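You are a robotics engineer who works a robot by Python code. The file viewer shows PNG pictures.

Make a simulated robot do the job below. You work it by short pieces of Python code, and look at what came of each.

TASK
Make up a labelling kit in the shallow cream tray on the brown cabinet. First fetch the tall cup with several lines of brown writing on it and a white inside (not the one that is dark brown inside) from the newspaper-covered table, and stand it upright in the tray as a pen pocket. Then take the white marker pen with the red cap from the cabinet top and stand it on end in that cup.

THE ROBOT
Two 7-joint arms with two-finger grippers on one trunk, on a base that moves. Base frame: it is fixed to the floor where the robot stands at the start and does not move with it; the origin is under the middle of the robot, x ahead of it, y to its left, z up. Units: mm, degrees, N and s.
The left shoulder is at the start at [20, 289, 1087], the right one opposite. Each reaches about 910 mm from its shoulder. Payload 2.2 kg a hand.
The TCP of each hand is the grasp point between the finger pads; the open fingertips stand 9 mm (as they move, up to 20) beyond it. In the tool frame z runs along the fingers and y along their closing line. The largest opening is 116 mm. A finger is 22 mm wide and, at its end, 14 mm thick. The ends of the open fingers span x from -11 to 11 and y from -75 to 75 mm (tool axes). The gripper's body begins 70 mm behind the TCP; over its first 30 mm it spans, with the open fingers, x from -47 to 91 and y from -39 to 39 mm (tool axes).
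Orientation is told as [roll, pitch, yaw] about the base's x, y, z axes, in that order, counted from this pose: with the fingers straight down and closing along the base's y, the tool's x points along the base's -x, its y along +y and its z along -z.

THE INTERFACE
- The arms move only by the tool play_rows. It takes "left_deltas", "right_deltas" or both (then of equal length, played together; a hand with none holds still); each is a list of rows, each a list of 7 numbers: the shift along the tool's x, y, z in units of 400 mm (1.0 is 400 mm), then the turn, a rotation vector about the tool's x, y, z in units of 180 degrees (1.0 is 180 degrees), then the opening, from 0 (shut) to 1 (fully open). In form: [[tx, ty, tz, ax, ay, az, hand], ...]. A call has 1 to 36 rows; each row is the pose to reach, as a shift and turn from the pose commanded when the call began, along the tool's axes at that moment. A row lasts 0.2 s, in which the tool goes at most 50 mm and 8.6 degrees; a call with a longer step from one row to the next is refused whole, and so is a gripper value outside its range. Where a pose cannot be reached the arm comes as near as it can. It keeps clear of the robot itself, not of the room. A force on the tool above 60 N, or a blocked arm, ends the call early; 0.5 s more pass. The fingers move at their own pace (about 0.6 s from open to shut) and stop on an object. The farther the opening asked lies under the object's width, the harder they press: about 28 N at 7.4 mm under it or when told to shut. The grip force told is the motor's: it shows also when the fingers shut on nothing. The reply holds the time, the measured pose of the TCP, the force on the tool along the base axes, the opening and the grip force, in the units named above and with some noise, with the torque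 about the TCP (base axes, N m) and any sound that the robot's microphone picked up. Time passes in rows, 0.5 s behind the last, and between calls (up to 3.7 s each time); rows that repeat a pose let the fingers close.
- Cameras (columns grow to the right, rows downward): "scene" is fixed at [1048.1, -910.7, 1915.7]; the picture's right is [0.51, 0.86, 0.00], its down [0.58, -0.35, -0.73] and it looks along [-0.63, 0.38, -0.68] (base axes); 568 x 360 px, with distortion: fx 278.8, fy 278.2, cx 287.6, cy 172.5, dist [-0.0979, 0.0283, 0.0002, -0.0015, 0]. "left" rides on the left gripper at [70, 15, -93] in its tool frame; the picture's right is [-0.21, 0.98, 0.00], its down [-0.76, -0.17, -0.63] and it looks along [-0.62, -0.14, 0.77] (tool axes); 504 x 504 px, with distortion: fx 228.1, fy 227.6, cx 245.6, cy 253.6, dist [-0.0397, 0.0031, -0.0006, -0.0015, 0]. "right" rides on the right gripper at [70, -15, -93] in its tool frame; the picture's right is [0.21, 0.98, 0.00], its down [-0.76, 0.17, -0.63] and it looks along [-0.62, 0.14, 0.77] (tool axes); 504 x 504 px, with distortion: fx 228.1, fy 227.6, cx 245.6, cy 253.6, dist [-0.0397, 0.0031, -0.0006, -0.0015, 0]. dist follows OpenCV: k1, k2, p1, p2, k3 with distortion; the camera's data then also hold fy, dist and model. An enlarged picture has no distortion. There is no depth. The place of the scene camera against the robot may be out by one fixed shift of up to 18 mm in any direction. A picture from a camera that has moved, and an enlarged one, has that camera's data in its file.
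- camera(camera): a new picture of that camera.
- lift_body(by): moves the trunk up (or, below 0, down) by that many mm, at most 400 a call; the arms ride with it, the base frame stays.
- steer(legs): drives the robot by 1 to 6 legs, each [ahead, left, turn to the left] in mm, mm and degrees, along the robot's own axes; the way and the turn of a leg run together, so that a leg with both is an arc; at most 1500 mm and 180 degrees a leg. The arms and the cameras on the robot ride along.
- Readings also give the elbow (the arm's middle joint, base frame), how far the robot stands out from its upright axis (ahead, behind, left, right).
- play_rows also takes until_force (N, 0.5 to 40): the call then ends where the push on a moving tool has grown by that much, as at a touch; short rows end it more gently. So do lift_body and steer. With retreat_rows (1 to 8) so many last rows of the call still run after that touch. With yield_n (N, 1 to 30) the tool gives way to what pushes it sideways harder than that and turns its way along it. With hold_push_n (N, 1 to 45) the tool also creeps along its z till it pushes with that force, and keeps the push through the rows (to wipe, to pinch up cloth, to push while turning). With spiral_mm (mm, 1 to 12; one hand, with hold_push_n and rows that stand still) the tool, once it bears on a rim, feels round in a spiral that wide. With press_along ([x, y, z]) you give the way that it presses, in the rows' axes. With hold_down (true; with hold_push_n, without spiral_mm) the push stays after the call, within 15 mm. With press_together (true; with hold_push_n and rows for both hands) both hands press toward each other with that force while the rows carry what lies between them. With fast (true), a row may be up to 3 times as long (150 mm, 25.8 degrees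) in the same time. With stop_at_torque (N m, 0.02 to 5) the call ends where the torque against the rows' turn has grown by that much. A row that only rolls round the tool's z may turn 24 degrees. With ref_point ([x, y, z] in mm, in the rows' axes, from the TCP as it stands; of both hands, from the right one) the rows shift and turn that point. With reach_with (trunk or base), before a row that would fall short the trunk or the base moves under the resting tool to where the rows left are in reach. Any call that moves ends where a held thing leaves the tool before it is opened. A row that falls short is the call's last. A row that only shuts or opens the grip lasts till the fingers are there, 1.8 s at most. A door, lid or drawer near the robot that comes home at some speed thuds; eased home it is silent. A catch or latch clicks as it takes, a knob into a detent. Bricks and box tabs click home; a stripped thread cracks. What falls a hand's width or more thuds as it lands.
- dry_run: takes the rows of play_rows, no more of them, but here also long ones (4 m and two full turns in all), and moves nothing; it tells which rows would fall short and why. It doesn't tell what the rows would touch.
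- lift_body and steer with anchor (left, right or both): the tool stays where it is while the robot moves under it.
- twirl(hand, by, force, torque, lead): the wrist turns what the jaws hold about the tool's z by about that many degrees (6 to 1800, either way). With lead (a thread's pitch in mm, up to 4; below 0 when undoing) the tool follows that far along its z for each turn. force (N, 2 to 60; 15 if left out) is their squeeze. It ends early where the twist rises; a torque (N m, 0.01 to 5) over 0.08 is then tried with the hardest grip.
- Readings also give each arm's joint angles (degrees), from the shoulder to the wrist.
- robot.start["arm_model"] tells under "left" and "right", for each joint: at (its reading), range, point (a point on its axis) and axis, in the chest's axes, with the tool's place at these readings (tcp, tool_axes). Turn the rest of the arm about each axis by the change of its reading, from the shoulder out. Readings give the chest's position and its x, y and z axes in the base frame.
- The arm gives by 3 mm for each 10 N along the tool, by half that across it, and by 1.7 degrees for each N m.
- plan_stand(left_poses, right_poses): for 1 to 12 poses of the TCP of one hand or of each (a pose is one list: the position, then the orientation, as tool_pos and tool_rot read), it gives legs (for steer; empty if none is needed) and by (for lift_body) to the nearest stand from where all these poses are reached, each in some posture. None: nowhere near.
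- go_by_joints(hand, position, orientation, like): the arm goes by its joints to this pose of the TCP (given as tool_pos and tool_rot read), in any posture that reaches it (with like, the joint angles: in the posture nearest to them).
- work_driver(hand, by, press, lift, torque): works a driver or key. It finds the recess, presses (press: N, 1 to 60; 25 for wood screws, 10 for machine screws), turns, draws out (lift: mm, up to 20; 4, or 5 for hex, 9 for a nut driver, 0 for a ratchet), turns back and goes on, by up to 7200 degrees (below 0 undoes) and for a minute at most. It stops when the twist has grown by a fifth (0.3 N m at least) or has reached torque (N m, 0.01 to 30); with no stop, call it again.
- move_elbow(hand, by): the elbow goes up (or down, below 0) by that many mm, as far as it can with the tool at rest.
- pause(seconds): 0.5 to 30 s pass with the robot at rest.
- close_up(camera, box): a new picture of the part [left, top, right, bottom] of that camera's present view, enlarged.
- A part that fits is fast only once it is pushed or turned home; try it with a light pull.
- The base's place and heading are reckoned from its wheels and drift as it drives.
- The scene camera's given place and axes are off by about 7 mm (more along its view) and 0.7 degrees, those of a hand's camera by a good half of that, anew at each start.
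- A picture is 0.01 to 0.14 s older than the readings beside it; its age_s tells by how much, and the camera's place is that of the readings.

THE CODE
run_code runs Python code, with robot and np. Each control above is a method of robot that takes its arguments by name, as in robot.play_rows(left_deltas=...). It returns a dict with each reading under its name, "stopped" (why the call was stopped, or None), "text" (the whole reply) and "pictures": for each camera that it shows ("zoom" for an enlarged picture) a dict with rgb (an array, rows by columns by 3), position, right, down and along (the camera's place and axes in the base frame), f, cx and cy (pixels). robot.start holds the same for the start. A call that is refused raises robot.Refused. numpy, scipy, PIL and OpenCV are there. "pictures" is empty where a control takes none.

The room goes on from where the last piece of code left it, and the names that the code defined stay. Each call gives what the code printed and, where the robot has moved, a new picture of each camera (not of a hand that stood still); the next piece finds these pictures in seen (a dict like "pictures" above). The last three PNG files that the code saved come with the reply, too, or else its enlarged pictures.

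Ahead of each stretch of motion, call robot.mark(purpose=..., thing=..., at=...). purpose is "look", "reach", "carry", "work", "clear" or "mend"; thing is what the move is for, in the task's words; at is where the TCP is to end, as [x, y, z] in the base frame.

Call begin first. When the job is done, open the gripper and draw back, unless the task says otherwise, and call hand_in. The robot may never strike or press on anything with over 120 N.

Request:
begin()

```text
The code runs in /workdir/runs/start0.
clock: 0.0
left_tool_pos: [468.0, 73.2, 671.4]
left_tool_rot: [0.1, 0.0, 0.1]
left_ft_force: [-0.2, -0.4, -0.5]
left_ft_torque: [0.01, -0.01, 0.01]
left_grip_width: 114.3
left_grip_force: 0.0
left_joint angles: [108.8, -11.2, 22.8, 91.0, -46.5, -25.3, 61.6]
left_elbow: [367.5, 205.2, 1177.0]
right_tool_pos: [405.3, -243.8, 733.3]
right_tool_rot: [0.1, 0.1, 0.0]
right_ft_force: [0.3, 0.4, 0.7]
right_ft_torque: [0.01, 0.0, 0.02]
right_grip_width: 114.5
right_grip_force: 0.0
right_joint angles: [125.4, -5.0, 4.4, 118.7, -6.3, -6.4, 12.9]
right_elbow: [332.6, -253.9, 1272.1]
trunk travel left (down, up): [-231.0, 259.0]
robot x, y, heading: [0.3, -3.6, -0.3]
stands out: [523.0, 304.0, 355.0, 352.0]
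chest position: [4.1, -0.4, 1087.3]
chest axes: [[1.0, 0.0, -0.0045], [0.0, 1.0, 0.0008], [0.0045, -0.0008, 1.0]]
at 0 s; pictures: scene, right, left
```

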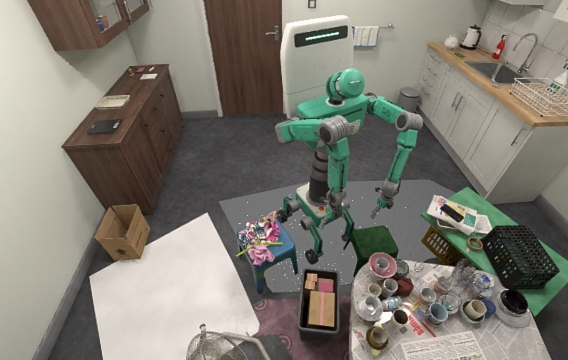

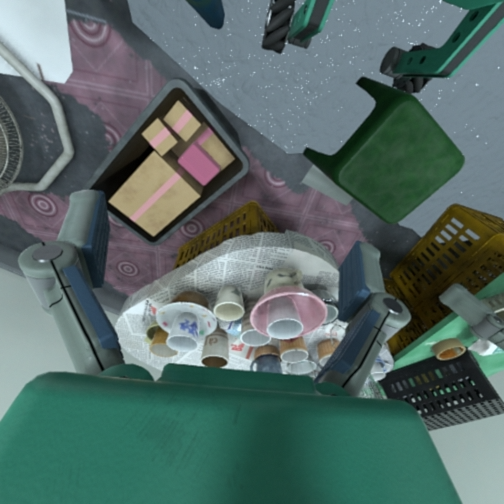

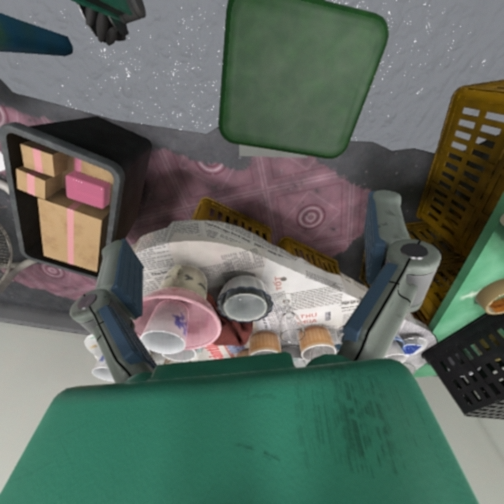

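```python
import cv2, json
from PIL import Image
print(robot.start.keys())
print(robot.start['arm_model'])
def save(p,name):
    Image.fromarray(p['rgb']).save(name)
r=robot.close_up(camera='scene',box=[340,230,540,360]); z1=r['pictures']['zoom']; print({k:v for k,v in z1.items() if k!='rgb'}, z1['rgb'].shape); save(z1,'z1.png')
r=robot.close_up(camera='scene',box=[60,50,200,160]); z2=r['pictures']['zoom']; save(z2,'z2.png')
print({k:v for k,v in robot.start['pictures']['scene'].items() if k!='rgb'})
```

```text
dict_keys(['stopped', 'text', 'clock', 'left_tool_pos', 'left_tool_rot', 'left_ft_force', 'left_ft_torque', 'left_grip_width', 'left_grip_force', 'left_joint angles', 'left_elbow', 'right_tool_pos', 'right_tool_rot', 'right_ft_force', 'right_ft_torque', 'right_grip_width', 'right_grip_force', 'right_joint angles', 'right_elbow', 'trunk travel left (down, up)', 'robot x, y, heading', 'stands out', 'chest position', 'chest axes', 'pictures', 'arm_model'])
{'left': {'at': [108.75, -11.23, 22.77, 91.02, -46.46, -25.34, 61.56], 'range': [[-66.0, 170.0], [-23.0, 147.0], [-147.0, 147.0], [2.0, 144.0], [-164.0, 164.0], [-115.0, 115.0], [-172.0, 172.0]], 'point': [[15.1, 216.5, -0.7], [15.1, 289.5, -0.7], [116.4, 268.2, 34.2], [359.8, 206.8, 87.6], [411.8, 160.0, 0.2], [460.3, 73.9, -205.8], [460.8, 73.8, -260.8]], 'axis': [[0.0, -1.0, 0.0008], [-0.3257, 0.0008, 0.9455], [-0.9273, 0.1946, -0.3197], [0.2959, 0.9041, -0.3082], [-0.2125, 0.3768, 0.9016], [-0.879, -0.4768, -0.0079], [-0.0093, 0.0007, 1.0]], 'slides': [False, False, False, False, False, False, False], 'tcp': [462.3, 73.7, -413.4], 'tool_axes': [[-1.0, -0.0007, -0.0093], [-0.0007, 1.0, -0.0007], [0.0093, -0.0007, -1.0]]}, 'right': {'at': [125.37, -4.96, 4.36, 118.67, -6.34, -6.4, 12.86], 'range': [[-66.0, 170.0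], [-23.0, 147.0], [-147.0, 147.0], [2.0, 144.0], [-164.0, 164.0], [-115.0, 115.0], [-172.0, 172.0]], 'point': [[15.1, -214.7, -0.3], [15.1, -287.7, -0.3], [103.5, -278.2, 63.1], [327.8, -253.7, 185.5], [371.2, -247.6, 82.5], [397.8, -242.1, -144.4], [398.3, -242.1, -199.4]], 'axis': [[0.0, -1.0, 0.0008], [0.5826, -0.0007, -0.8128], [0.8097, 0.0869, 0.5803], [-0.1143, 0.9934, 0.0107], [0.1165, 0.0241, -0.9929], [0.2226, -0.9749, 0.0024], [0.0079, -0.0007, -1.0]], 'slides': [False, False, False, False, False, False, False], 'tcp': [399.5, -242.2, -352.0], 'tool_axes': [[-1.0, 0.0, -0.0079], [0.0, 1.0, -0.0007], [0.0079, -0.0007, -1.0]]}}
{'position': array([1048.1, -910.7, 1915.7]), 'right': array([0.5122, 0.8589, 0.    ]), 'down': array([ 0.5846, -0.3487, -0.7325]), 'along': array([-0.6292,  0.3752, -0.6807]), 'f': 675.8, 'cx': -115.8, 'cy': -140.8, 'age_s': 0.043} (357, 568, 3)
{'position': array([1048.1, -910.7, 1915.7]), 'right': array([0.5122, 0.8589, 0.    ]), 'down': array([ 0.5846, -0.3487, -0.7325]), 'along': array([-0.6292,  0.3752, -0.6807]), 'f': 278.8, 'cx': 287.6, 'cy': 172.5, 'fy': 278.2, 'dist': array([-0.0979,  0.0283,  0.0002, -0.0015,  0.    ]), 'model': 'radial', 'age_s': 0.043}
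at 0 s; pictures: z1.png, z2.png
```

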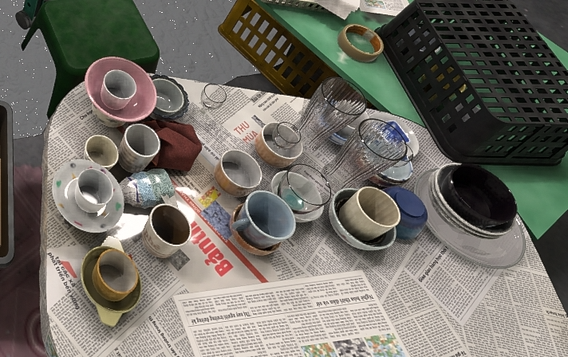

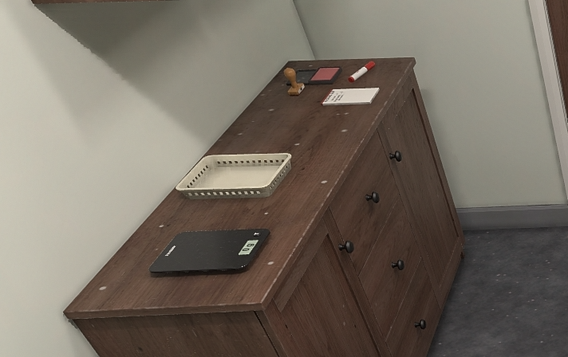

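```python
def zoom(cam,box,name=None,scale=1):
    r=robot.close_up(camera=cam,box=[int(b) for b in box]); p=r['pictures']['zoom']
    if name:
        im=Image.fromarray(p['rgb'])
        if scale!=1: im=im.resize((int(im.width*scale),int(im.height*scale)),Image.LANCZOS)
        im.save(name)
    return p
z3=zoom('scene',[355,268,440,332],'z3.png',2)
z4=zoom('right',[190,260,310,380],'z4.png',2)
z5=zoom('left',[130,250,290,380],'z5.png',2)
for z in (z3,z4,z5): print({k:v for k,v in z.items() if k!='rgb'}, z['rgb'].shape)
```

```text
{'position': array([1048.1, -910.7, 1915.7]), 'right': array([0.5122, 0.8589, 0.    ]), 'down': array([ 0.5846, -0.3487, -0.7325]), 'along': array([-0.6292,  0.3752, -0.6807]), 'f': 1384.6, 'cx': -288.6, 'cy': -483.7, 'age_s': 0.043} (357, 568, 3)
{'position': array([ 337.4, -258.9,  825.8]), 'right': array([-0.214 ,  0.9768,  0.0016]), 'down': array([0.7571, 0.1648, 0.6322]), 'along': array([ 0.6173,  0.1365, -0.7748]), 'f': 938.4, 'cx': 232.6, 'cy': -26.6, 'age_s': 0.038} (504, 504, 3)
{'position': array([396.8,  86.8, 764. ]), 'right': array([2.140e-01, 9.769e-01, 9.000e-04]), 'down': array([ 0.7566, -0.1663,  0.6324]), 'along': array([ 0.6178, -0.1347, -0.7747]), 'f': 704.9, 'cx': 364.3, 'cy': 57.2, 'age_s': 0.04} (504, 504, 3)
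at 0 s; pictures: z3.png, z4.png, z5.png
```

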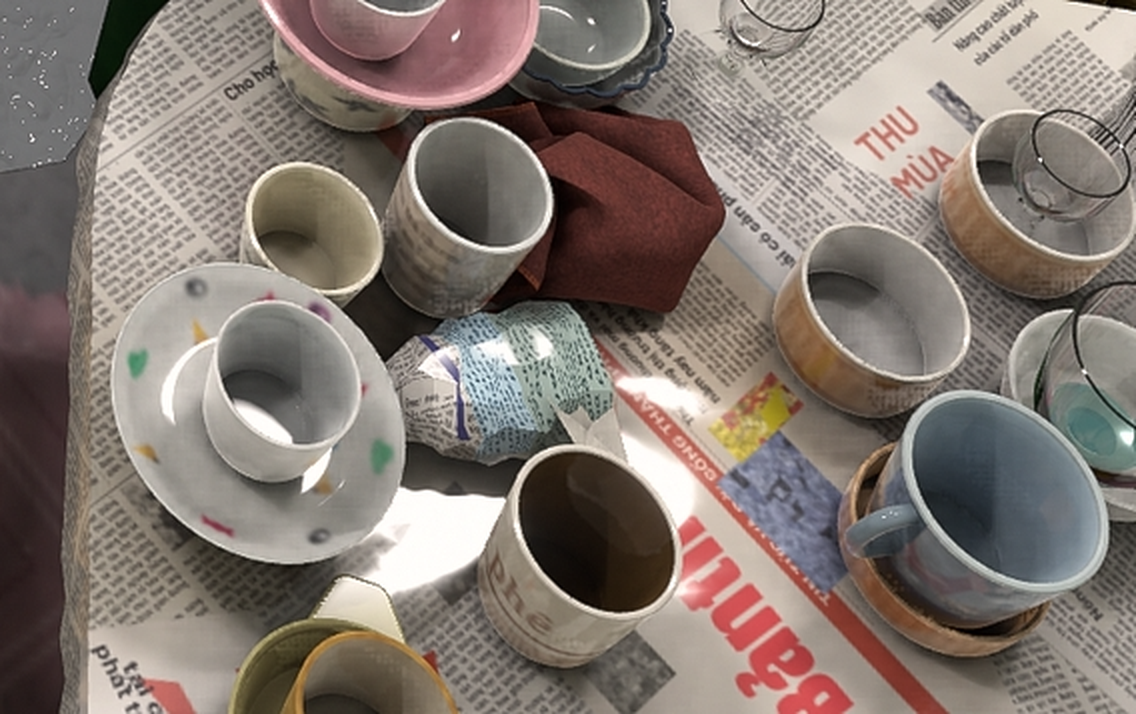

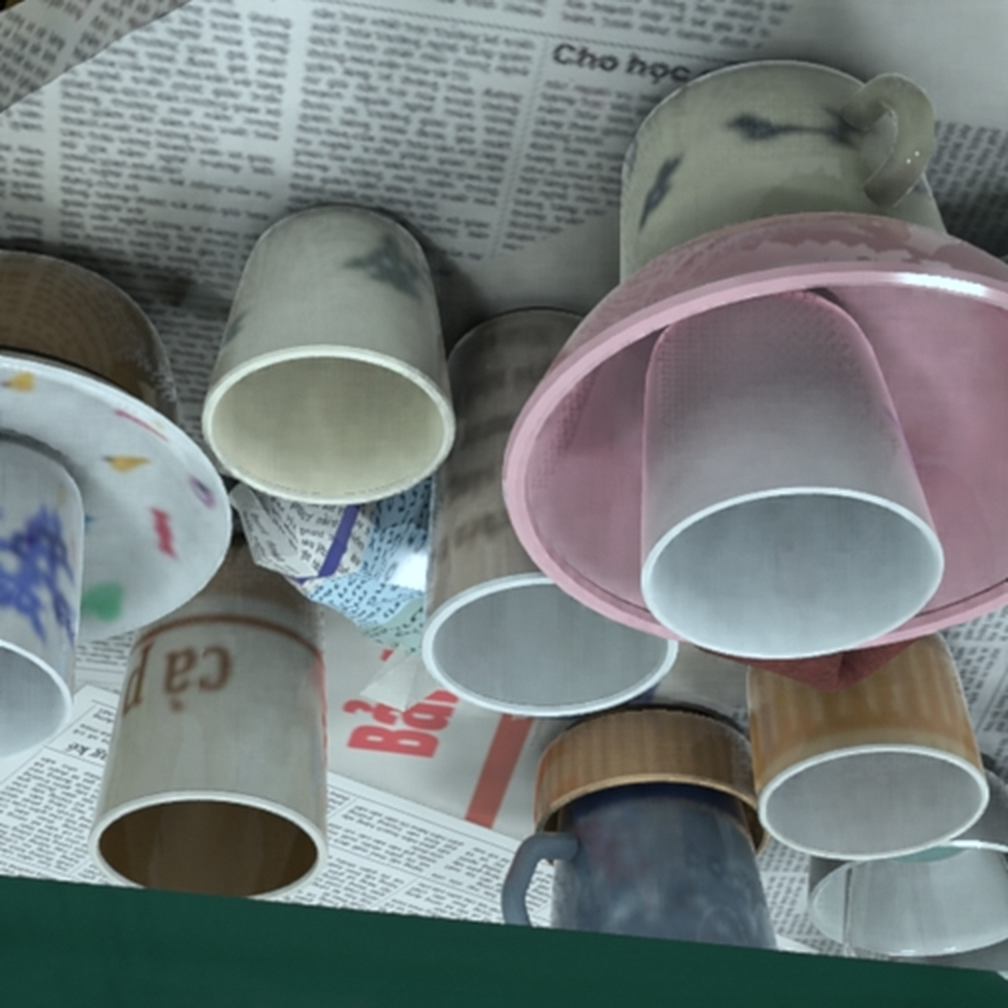

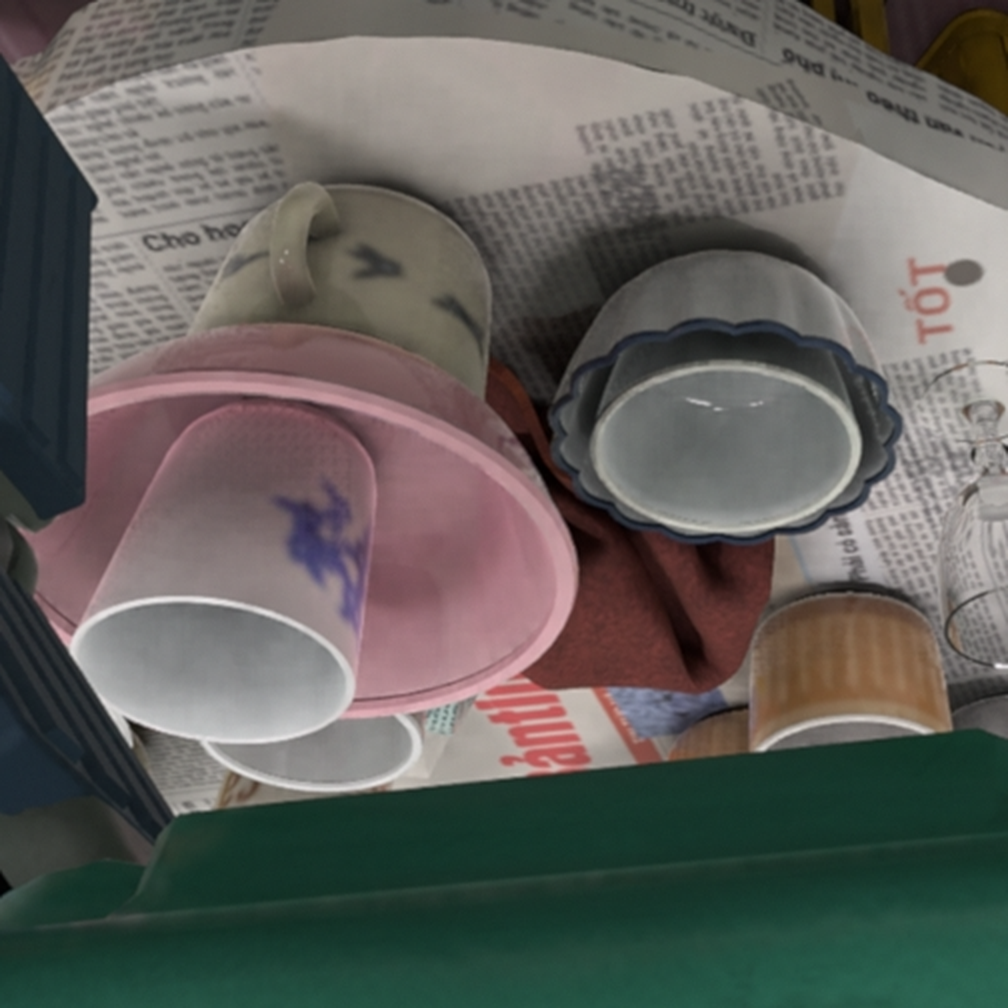

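```python
from scipy.spatial.transform import Rotation as Rot
from scipy.optimize import least_squares
def ray(p,u,v):
    if 'dist' in p and p.get('dist') is not None:
        K=np.array([[p['f'],0,p['cx']],[0,p.get('fy',p['f']),p['cy']],[0,0,1.]])
        x,y=cv2.undistortPoints(np.array([[[u,v]]],float),K,np.array(p['dist'],float))[0,0]
    else:
        x=(u-p['cx'])/p['f']; y=(v-p['cy'])/p.get('fy',p['f'])
    d=x*np.array(p['right'])+y*np.array(p['down'])+np.array(p['along'])
    return np.array(p['position'],float), d/np.linalg.norm(d)
def proj(p,X):
    X=np.atleast_2d(np.array(X,float))-np.array(p['position'])
    x=X@np.array(p['right']);y=X@np.array(p['down']);z=X@np.array(p['along'])
    x=x/z;y=y/z
    if 'dist' in p and p.get('dist') is not None:
        k1,k2,p1,p2,k3=p['dist'];r2=x*x+y*y;k=1+k1*r2+k2*r2*r2+k3*r2**3
        x,y=x*k+2*p1*x*y+p2*(r2+2*x*x), y*k+p1*(r2+2*y*y)+2*p2*x*y
    return np.c_[p['f']*x+p['cx'],p.get('fy',p['f'])*y+p['cy']]
def tri(*rays):
    A=np.zeros((3,3));b=np.zeros(3)
    for o,d in rays:
        M=np.eye(3)-np.outer(d,d);A+=M;b+=M@o
    X=np.linalg.solve(A,b)
    return X.round(1),[round(float(np.linalg.norm(np.cross(X-o,d))),1) for o,d in rays]
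def atz(r,z):
    o,d=r;return (o+d*(z-o[2])/d[2]).round(1)
def R2(p,u,v,s=2): return ray(p,(u+.5)/s-.5,(v+.5)/s-.5)
print('target rim',tri(R2(z3,480,185),R2(z4,549,644),R2(z5,312,742)))
print('cream rim',tri(R2(z3,314,230),R2(z4,329,424)))
print('brown rim',tri(R2(z3,596,532),R2(z4,208,846)))
print('white on plate rim',tri(R2(z3,287,375),R2(z4,-40,700)))
print('cup in pink rim',tri(R2(z1,119,83,1),R2(z4,792,573),R2(z5,215,670)))
print('Cho',tri(R2(z3,230,93),R2(z4,562,55),R2(z5,152,242)))
print('pink bowl',tri(R2(z1,120,90,1),R2(z4,815,462),R2(z5,290,545)))
print('gray in bowl',tri(R2(z1,164,96,1),R2(z5,727,447)))
```

```text
target rim (array([ 786.6, -135. ,  549.4]), [3.4, 3.4, 4.1])
cream rim (array([ 751.2, -206.5,  516.8]), [1.6, 1.6])
brown rim (array([ 926.6, -212.1,  549.7]), [0.8, 0.8])
white on plate rim (array([ 807.5, -291.7,  573.1]), [4.1, 4.1])
cup in pink rim (array([ 681.2, -106.3,  588. ]), [4.0, 4.7, 4.9])
Cho (array([ 660.9, -158.7,  450.6]), [4.0, 5.2, 4.5])
pink bowl (array([683.9, -95.7, 554.1]), [3.4, 5.2, 4.6])
gray in bowl (array([728.8,  11.1, 500.7]), [2.9, 2.9])
at 0 s; pictures: none, as the robot has not moved
```

```python
def ortho(p,z,xr,yr,res):
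    # rows: x from xmax(top) to xmin ; cols: y from ymax(left) to ymin
    xs=np.arange(xr[1],xr[0],-res); ys=np.arange(yr[1],yr[0],-res)
    Y,X=np.meshgrid(ys,xs)
    P=np.c_[X.ravel(),Y.ravel(),np.full(X.size,z)]
    uv=proj(p,P).astype(np.float32)
    dep=(P-p['position'])@p['along']
    uv[dep<=0]=-1
    return cv2.remap(p['rgb'],uv[:,0].reshape(X.shape),uv[:,1].reshape(X.shape),cv2.INTER_CUBIC)
def grid(im,xr,yr,res,step):
    im=im.copy()
    for x in np.arange(np.ceil(xr[0]/step)*step,xr[1],step):
        r=int((xr[1]-x)/res); cv2.line(im,(0,r),(im.shape[1],r),(255,255,0),1); cv2.putText(im,str(int(x)),(2,r-2),0,.4,(255,0,0),1)
    for y in np.arange(np.ceil(yr[0]/step)*step,yr[1],step):
        c=int((yr[1]-y)/res); cv2.line(im,(c,0),(c,im.shape[0]),(255,255,0),1); cv2.putText(im,str(int(y)),(c+2,12),0,.4,(255,0,0),1)
    return im
xr=(560,1000);yr=(-380,80)
a=grid(ortho(z1,550,xr,yr,.6),xr,yr,.6,50);b=grid(ortho(z4,550,xr,yr,.6),xr,yr,.6,50)
Image.fromarray(np.hstack([a,b])).save('o1.png')
sc=robot.start['pictures']['scene']
xr=(-2600,1300);yr=(-2000,1600)
Image.fromarray(grid(ortho(sc,0,xr,yr,4),xr,yr,4,250)).save('o2.png')
Image.fromarray(sc['rgb']).resize((1420,900),Image.LANCZOS).save('o3.png')
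```

```text
at 0 s; pictures: o1.png, o2.png, o3.png
```

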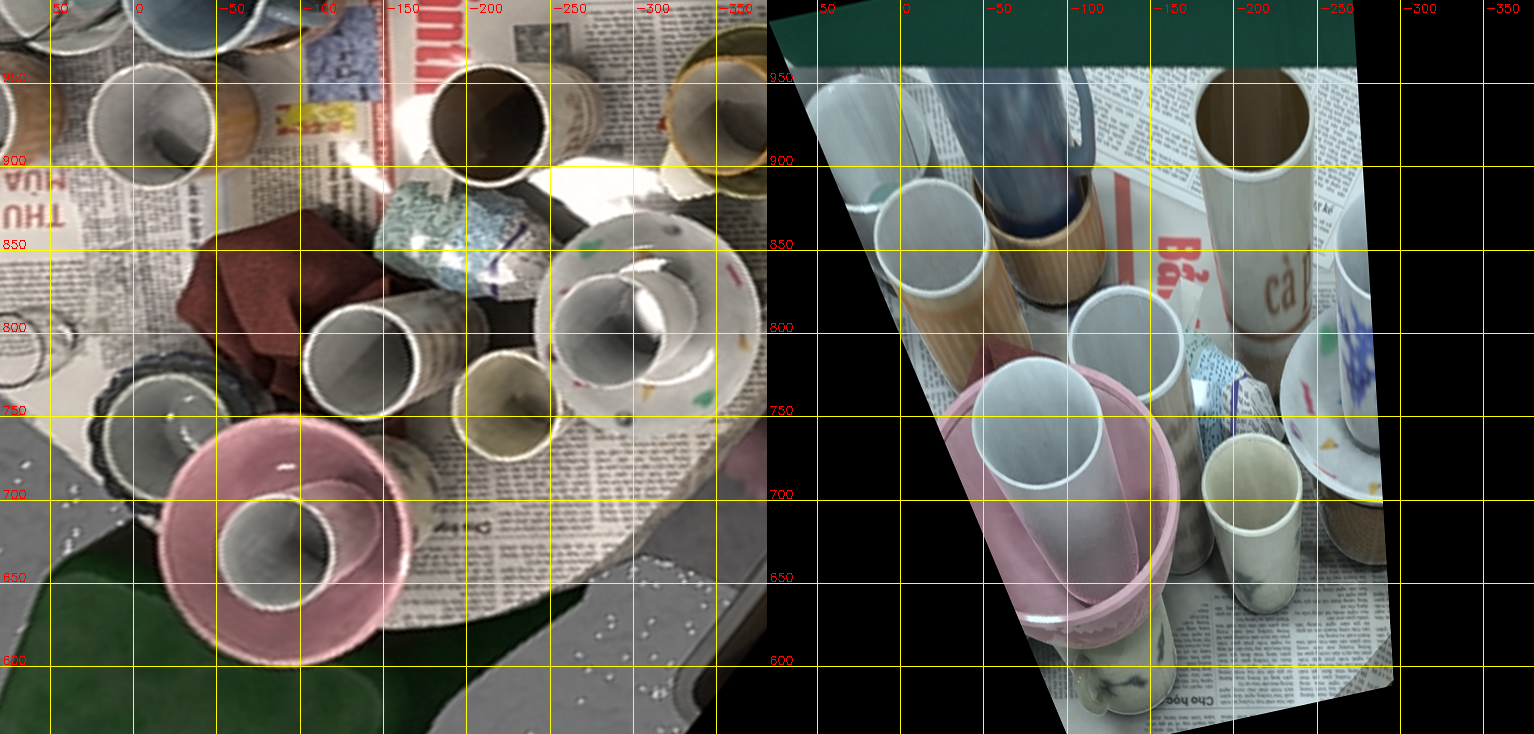

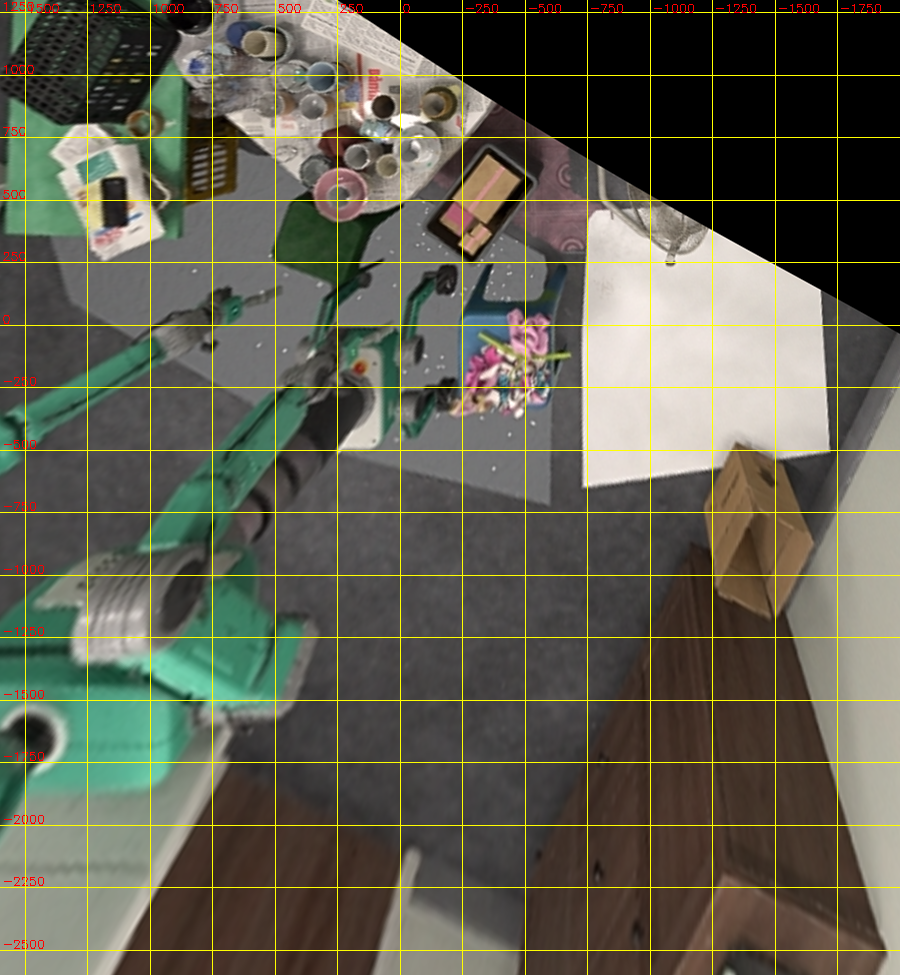

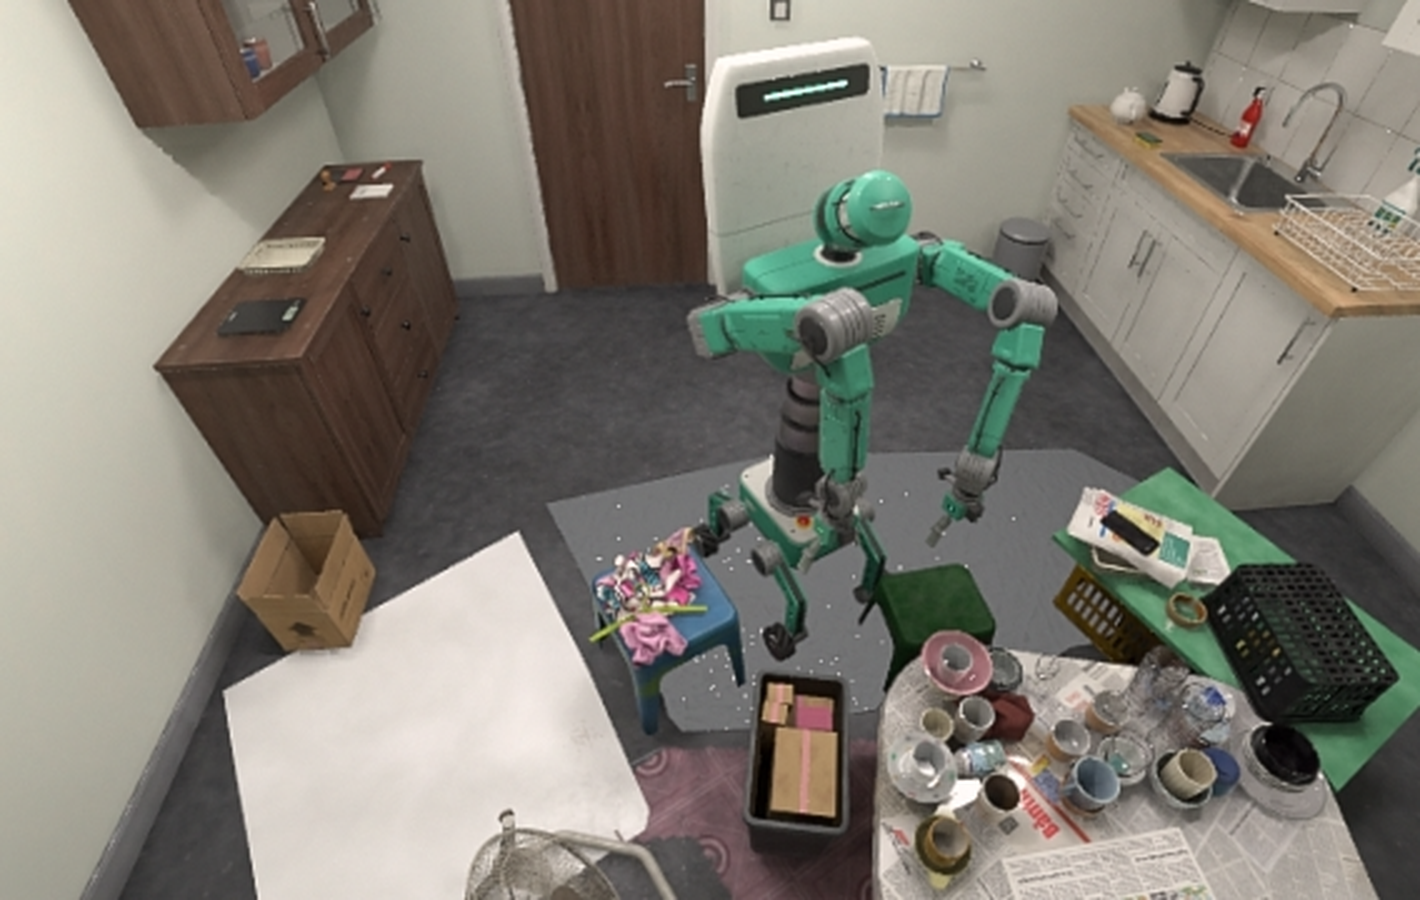

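```python
L0=robot.start['pictures']['left'];R0=robot.start['pictures']['right']
xr=(-100,900);yr=(-700,600)
a=grid(ortho(L0,0,xr,yr,1.6),xr,yr,1.6,100);b=grid(ortho(R0,0,xr,yr,1.6),xr,yr,1.6,100)
Image.fromarray(np.hstack([a,b])).save('o1.png')
z6=zoom('scene',[225,170,415,300],'z6.png',2)
Image.fromarray(np.hstack([L0['rgb'],R0['rgb']])[:300]).resize((2016,600),Image.LANCZOS).save('o2.png')
for yaw in (0,-20,10):
    print(robot.plan_stand(right_poses=[[787,-135,535,0,0,yaw],[787,-135,720,0,0,yaw]])['text'])
    print(robot.plan_stand(left_poses=[[787,-135,535,0,0,yaw],[787,-135,720,0,0,yaw]])['text'])
```

```text
legs: [[150.0, 0.0, 0.0], [0.0, 0.0, 30.0]]
by: -100.0
legs: [[75.0, 0.0, 0.0], [0.0, 0.0, -60.0]]
by: -200.0
legs: [[150.0, 0.0, 0.0], [0.0, 0.0, 30.0]]
by: -100.0
legs: [[75.0, 0.0, 0.0], [0.0, 0.0, -60.0]]
by: -200.0
legs: [[150.0, 0.0, 0.0], [0.0, 0.0, 30.0]]
by: -100.0
legs: [[75.0, 0.0, 0.0], [0.0, 0.0, -60.0]]
by: -200.0
at 0 s; pictures: scene, o1.png, z6.png
```

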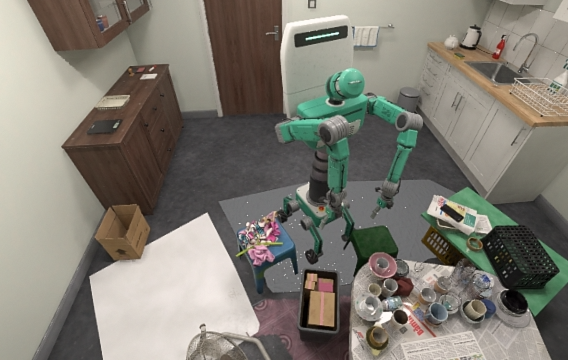

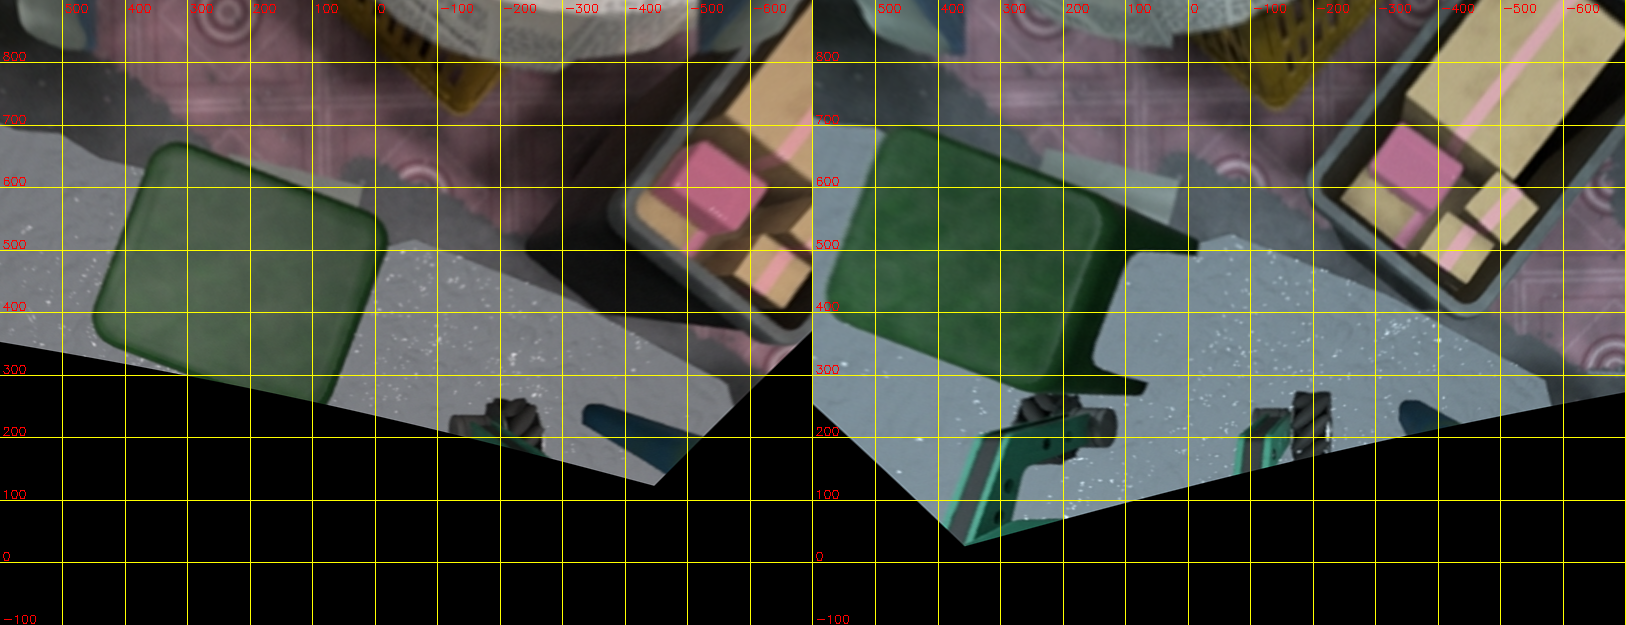

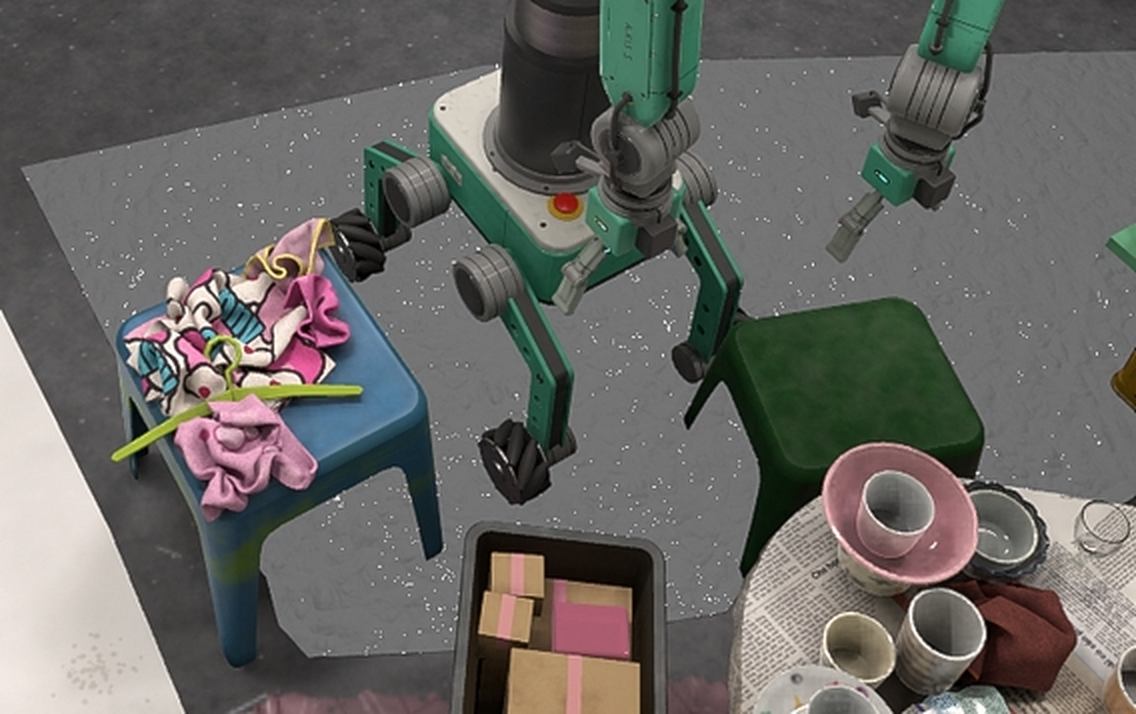

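```python
# stool top corners
print('stool top near-right corner',tri(R2(z6,735,330),ray(R0,397,90),ray(L0,232,0)))
print('stool top far-right corner',tri(R2(z6,790,468),ray(R0,333,165),ray(L0,222,140)))
print('stool top far-left corner',tri(R2(z6,980,435),ray(R0,392,218),ray(L0,342,152)))
print('stool top near-left corner',tri(R2(z6,905,300),ray(R0,463,158),ray(L0,385,22)))
print('stool foot',atz(R2(z6,688,428),0),atz(ray(R0,357,80),0),atz(ray(R0,305,151),0))
print('blue feet',[atz(R2(z6,*q),0) for q in [(434,560),(238,666),(135,478)]])
print('wheels',[atz(R2(z6,*q),50) for q in [(515,462),(352,245)]],'hubs',atz(R2(z6,562,445),50),atz(R2(z6,686,362),50))
z7=zoom('scene',[50,50,200,225],'z7.png',2.5)
z8=zoom('scene',[0,0,170,90],'z8.png',2)
z9=zoom('scene',[122,58,172,88],'z9.png',2)
print(z7['rgb'].shape)
```

```text
stool top near-right corner (array([292.5,  83.7, 237.1]), [13.9, 14.8, 7.8])
stool top far-right corner (array([484.5,  10.6, 241.3]), [7.6, 15.6, 15.0])
stool top far-left corner (array([575. , 257.1, 239.7]), [6.4, 10.7, 7.9])
stool top near-left corner (array([374.2, 325.5, 244.2]), [5.3, 6.4, 4.0])
stool foot [272.   67.8   0. ] [280.4  66.5   0. ] [505.2 -10.9   0. ]
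blue feet [array([ 253.2, -361.4,    0. ]), array([ 245.1, -656.5,    0. ]), array([ -70. , -663.1,    0. ])]
wheels [array([ 209.9, -201. ,   50. ]), array([-239.8, -207.2,   50. ])] hubs [ 222.  -128.6   50. ] [204.2 110.7  50. ]
(357, 568, 3)
at 0 s; pictures: z7.png, z8.png, z9.png
```

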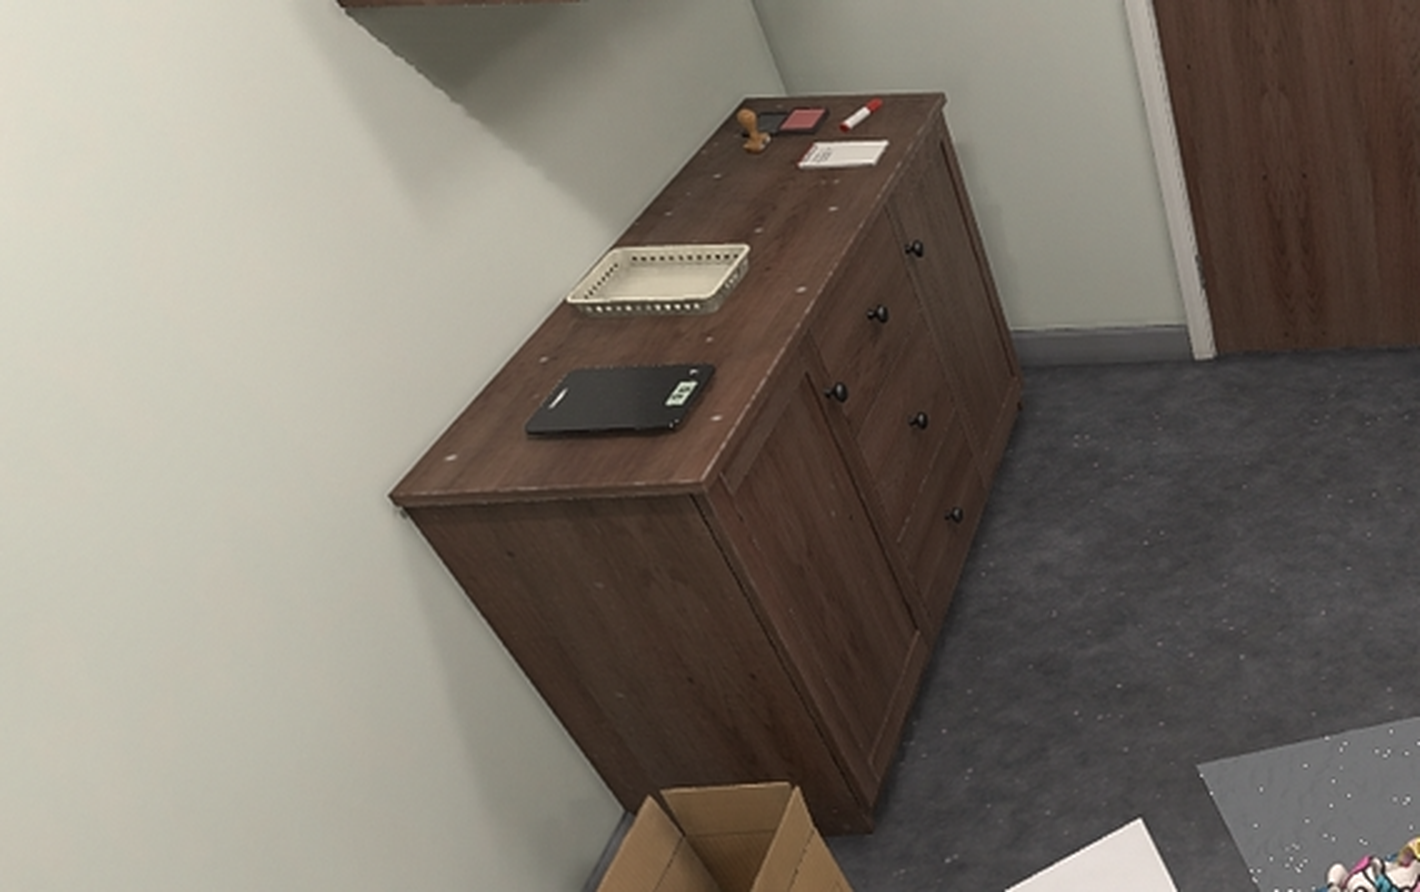

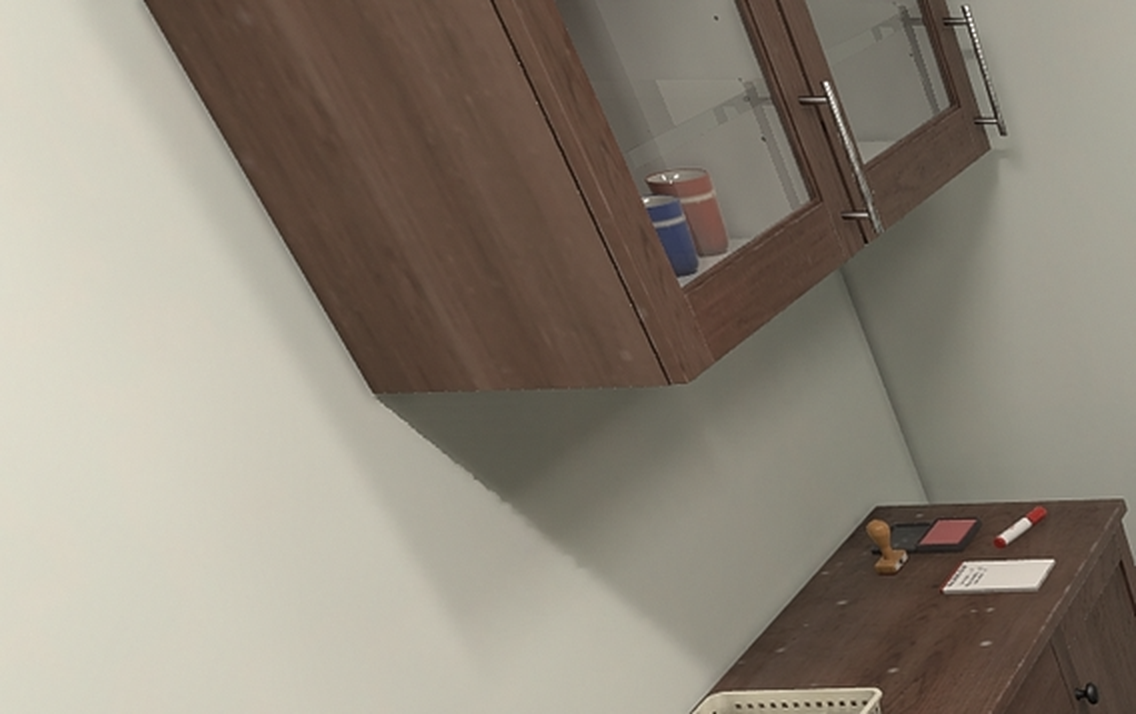

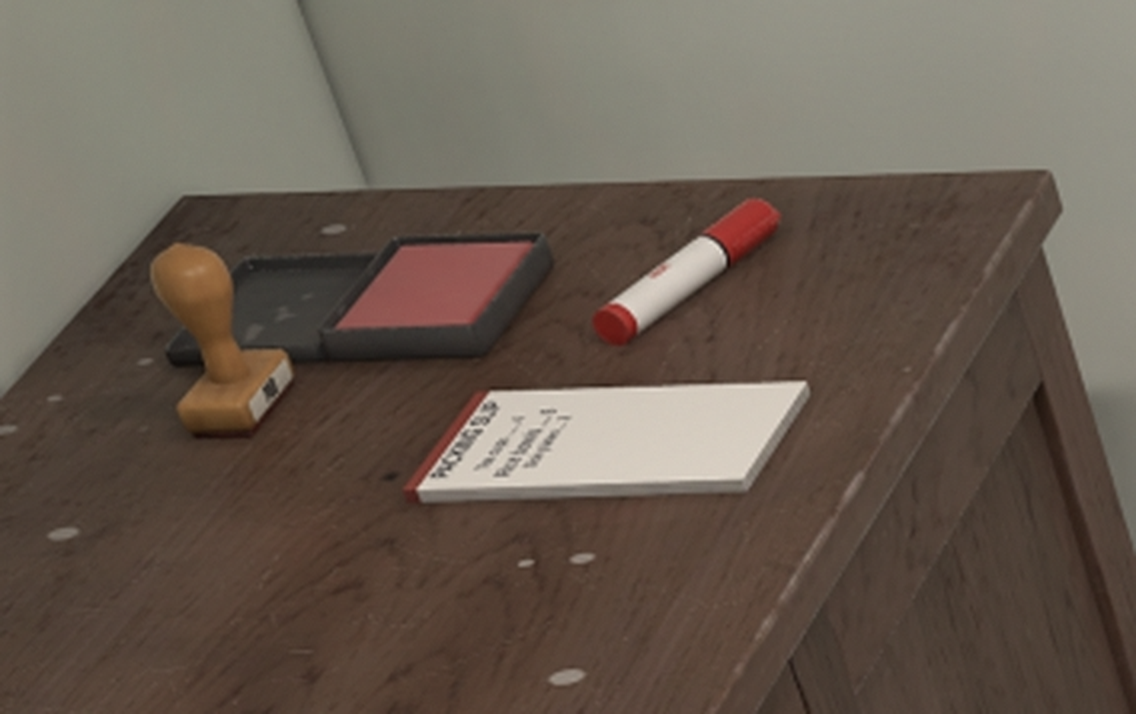

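```python
s=2.5
fb=atz(R2(z7,873,832,s),0); fb2=atz(R2(z7,1022,408,s),0); print('front bottom near/far',fb,fb2)
for H in (820,850,880,900):
    C=[atz(R2(z7,*q,s),H) for q in [(704,484),(944,94),(744,98),(390,495)]]
    print(H,C,[np.linalg.norm(C[i]-C[(i+1)%4]).round() for i in range(4)])
print('back wall floor',atz(R2(z7,1020,367,s),0),atz(R2(z7,1195,360,s),0),atz(R2(z7,1419,347,s),0))
for H in (850,):
    print('tray rim',[atz(R2(z7,*q,s),H+35) for q in [(562,300),(612,246),(752,243),(712,299)]])
    print('marker',atz(R2(z9,613,324),H+9),atz(R2(z9,762,215),H+9))
```

```text
front bottom near/far [ -864.3 -1156.9     0. ] [-2109.3  -547.      0. ]
820 [array([ -794.5, -1129.3,   820. ]), array([-2049.6,  -518. ,   820. ]), array([-2245.4,  -889.4,   820. ]), array([ -986.2, -1499.5,   820. ])] [np.float64(1396.0), np.float64(420.0), np.float64(1399.0), np.float64(417.0)]
850 [array([ -744. , -1123.3,   850. ]), array([-1964.8,  -528.7,   850. ]), array([-2155.2,  -889.9,   850. ]), array([ -930.5, -1483.3,   850. ])] [np.float64(1358.0), np.float64(408.0), np.float64(1361.0), np.float64(405.0)]
880 [array([ -693.6, -1117.3,   880. ]), array([-1880. ,  -539.5,   880. ]), array([-2065. ,  -890.5,   880. ]), array([ -874.8, -1467.2,   880. ])] [np.float64(1320.0), np.float64(397.0), np.float64(1323.0), np.float64(394.0)]
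900 [array([ -660. , -1113.3,   900. ]), array([-1823.5,  -546.6,   900. ]), array([-2004.9,  -890.9,   900. ]), array([ -837.7, -1456.5,   900. ])] [np.float64(1294.0), np.float64(389.0), np.float64(1297.0), np.float64(386.0)]
back wall floor [-2309.9  -497.8     0. ] [-2102.2   -80.3     0. ] [-1850.6   472.8     0. ]
tray rim [array([-1318.8, -1248.2,   885. ]), array([-1479.1, -1167.3,   885. ]), array([-1371.8,  -966.7,   885. ]), array([-1202.6, -1047.2,   885. ])]
marker [-1859.2  -742.4   859. ] [-1956.3  -658.6   859. ]
at 0 s; pictures: none, as the robot has not moved
```

```python
from scipy.spatial.transform import Slerp
RB=np.diag([-1.,1,-1])
def Rm(rpy): return Rot.from_euler('xyz',rpy,degrees=True).as_matrix()@RB
def rpy(R): return Rot.from_matrix(R@RB).as_euler('xyz',degrees=True)
S=dict(robot.start)
def upd(r,show=True):
    S.update({k:v for k,v in r.items() if k not in('pictures',)})
    if show: print(r['text'])
    return r
def cur(h): return np.array(S[h+'_tool_pos'],float),Rm(S[h+'_tool_rot'])
G={'left':1.0,'right':1.0}
def torows(h,poses):
    p0,R0_=cur(h); rows=[]
    for p,R,g in poses:
        rows.append([*(R0_.T@(np.array(p)-p0)/400),*(Rot.from_matrix(R0_.T@R).as_rotvec()/np.pi),float(np.clip(g,0,1))])
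    return [[float(x) for x in r] for r in rows]
def bez(P,t):
    P=[np.array(p,float) for p in P]
    while len(P)>1: P=[(1-t)*a+t*b for a,b in zip(P[:-1],P[1:])]
    return P[0]
def ease(t): return 0.5-0.5*np.cos(np.pi*t)
def path(h,ctrl,R1=None,g=None,v=40,w=7.5,rwin=(0,1),gwin=(0,1),nmin=2):
    p0,Ra=cur(h); R1=Ra if R1 is None else R1
    g0=G[h]; g=g0 if g is None else g
    ts=np.linspace(0,1,400); pts=np.array([bez([p0]+list(ctrl),t) for t in ts])
    sl=np.r_[0,np.cumsum(np.linalg.norm(np.diff(pts,axis=0),axis=1))]+ts*1e-6; sl/=sl[-1]
    rv=Rot.from_matrix(Ra.T@R1).as_rotvec()
    for n in range(nmin,73):
        out=[]
        for i in range(n+1):
            t=i/n; u=0.75*ease(t)+0.25*t
            p=np.array([np.interp(u,sl,pts[:,k]) for k in range(3)])
            a=np.clip((u-rwin[0])/(rwin[1]-rwin[0]),0,1); b=np.clip((u-gwin[0])/(gwin[1]-gwin[0]),0,1)
            out.append((p,Ra@Rot.from_rotvec(rv*a).as_matrix(),g0+(g-g0)*b))
        dp=max(np.linalg.norm(a[0]-b[0]) for a,b in zip(out,out[1:])); dr=max(np.degrees(Rot.from_matrix(a[1].T@b[1]).magnitude()) for a,b in zip(out,out[1:]))
        if dp<=v and dr<=w: break
    return out[1:]
def play(h,poses,**kw):
    r=robot.play_rows(**{h+'_deltas':torows(h,poses)},**kw); G[h]=poses[-1][2]
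    return upd(r)
def dry(h,poses):
    print(robot.dry_run(**{h+'_deltas':torows(h,poses)})['text'])
CUP='tall cup with brown writing and a white inside'
robot.mark(purpose='reach',thing=CUP,at=[787,-135,537])
r=upd(robot.steer(legs=[[52,-12,20]]))
ps=path('right',[[787,-135,750]],Rm([0,0,10]),g=0.77)
dry('right',ps)
```

```text
clock: 1.7
left_tool_pos: [469.1, 226.6, 672.4]
left_tool_rot: [0.1, 0.1, 20.2]
left_ft_force: [-0.2, -0.3, -0.1]
left_ft_torque: [0.0, 0.02, 0.01]
left_grip_width: 114.3
left_grip_force: 0.0
left_joint angles: [108.7, -11.2, 22.8, 91.0, -46.4, -25.5, 61.5]
left_elbow: [326.6, 316.5, 1172.3]
right_tool_pos: [519.0, -91.0, 733.0]
right_tool_rot: [0.2, 0.2, 20.1]
right_ft_force: [0.3, -0.1, -0.5]
right_ft_torque: [-0.02, 0.01, 0.0]
right_grip_width: 114.5
right_grip_force: 0.0
right_joint angles: [125.4, -4.9, 4.4, 118.6, -6.4, -6.5, 12.8]
right_elbow: [454.5, -127.1, 1272.7]
trunk travel left (down, up): [-231.0, 259.0]
robot x, y, heading: [55.8, -0.5, 20.4]
stands out: [524.0, 310.0, 355.0, 352.0]
chest position: [58.5, -2.1, 1087.6]
chest axes: [[0.9388, 0.3445, -0.0049], [-0.3445, 0.9388, 0.0009], [0.0049, 0.0008, 1.0]]
every row is in reach
at 2 s; pictures: scene, right, left
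```

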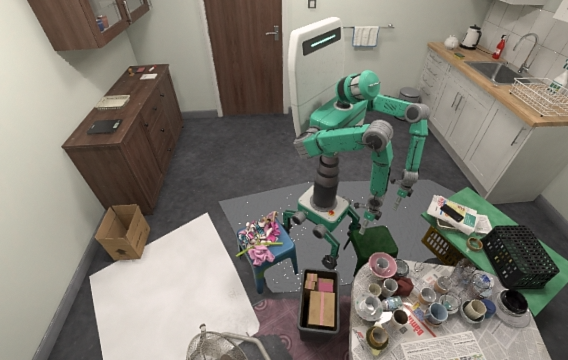

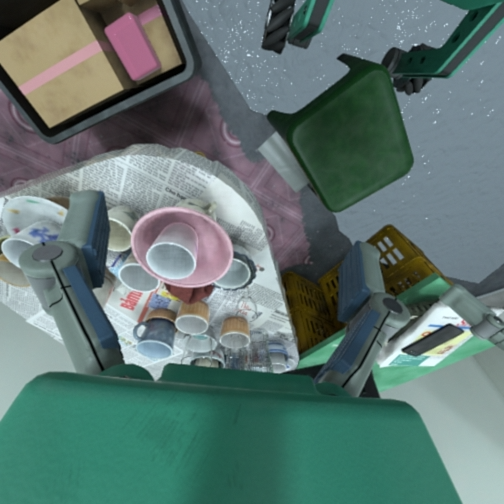

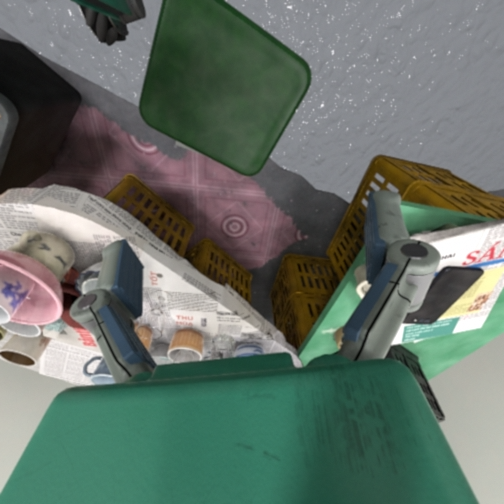

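```python
R1=seen['right']; za=zoom('right',[90,195,240,330])
r=play('right',ps)
zb=zoom('right',[130,90,330,290],'zb.png',2)
Image.fromarray(za['rgb']).resize((1008,1008),Image.LANCZOS).save('za.png')
```

```text
clock: 4.9
left_tool_pos: [469.1, 226.4, 672.5]
left_tool_rot: [0.1, 0.1, 20.2]
left_ft_force: [-0.4, 0.0, -0.7]
left_ft_torque: [0.0, 0.0, -0.01]
left_grip_width: 114.3
left_grip_force: 0.1
left_joint angles: [108.8, -11.2, 22.8, 91.2, -46.5, -25.3, 61.6]
left_elbow: [324.4, 315.7, 1174.2]
right_tool_pos: [785.3, -135.3, 749.7]
right_tool_rot: [0.1, 0.0, 9.8]
right_ft_force: [0.5, -0.2, 0.1]
right_ft_torque: [0.0, -0.02, 0.0]
right_grip_width: 87.4
right_grip_force: 0.1
right_joint angles: [107.9, 9.7, 1.4, 60.9, -6.0, -46.6, 5.6]
right_elbow: [525.5, -202.2, 1167.5]
right joints allow a turn about the tool's z of: [190.0, -200.0]
trunk travel left (down, up): [-231.0, 259.0]
robot x, y, heading: [55.7, -0.5, 20.3]
stands out: [691.0, 310.0, 354.0, 437.0]
chest position: [58.7, -1.8, 1087.6]
chest axes: [[0.939, 0.344, -0.0052], [-0.344, 0.939, 0.0017], [0.0055, 0.0002, 1.0]]
at 5 s; pictures: scene, right, zb.png, za.png
```

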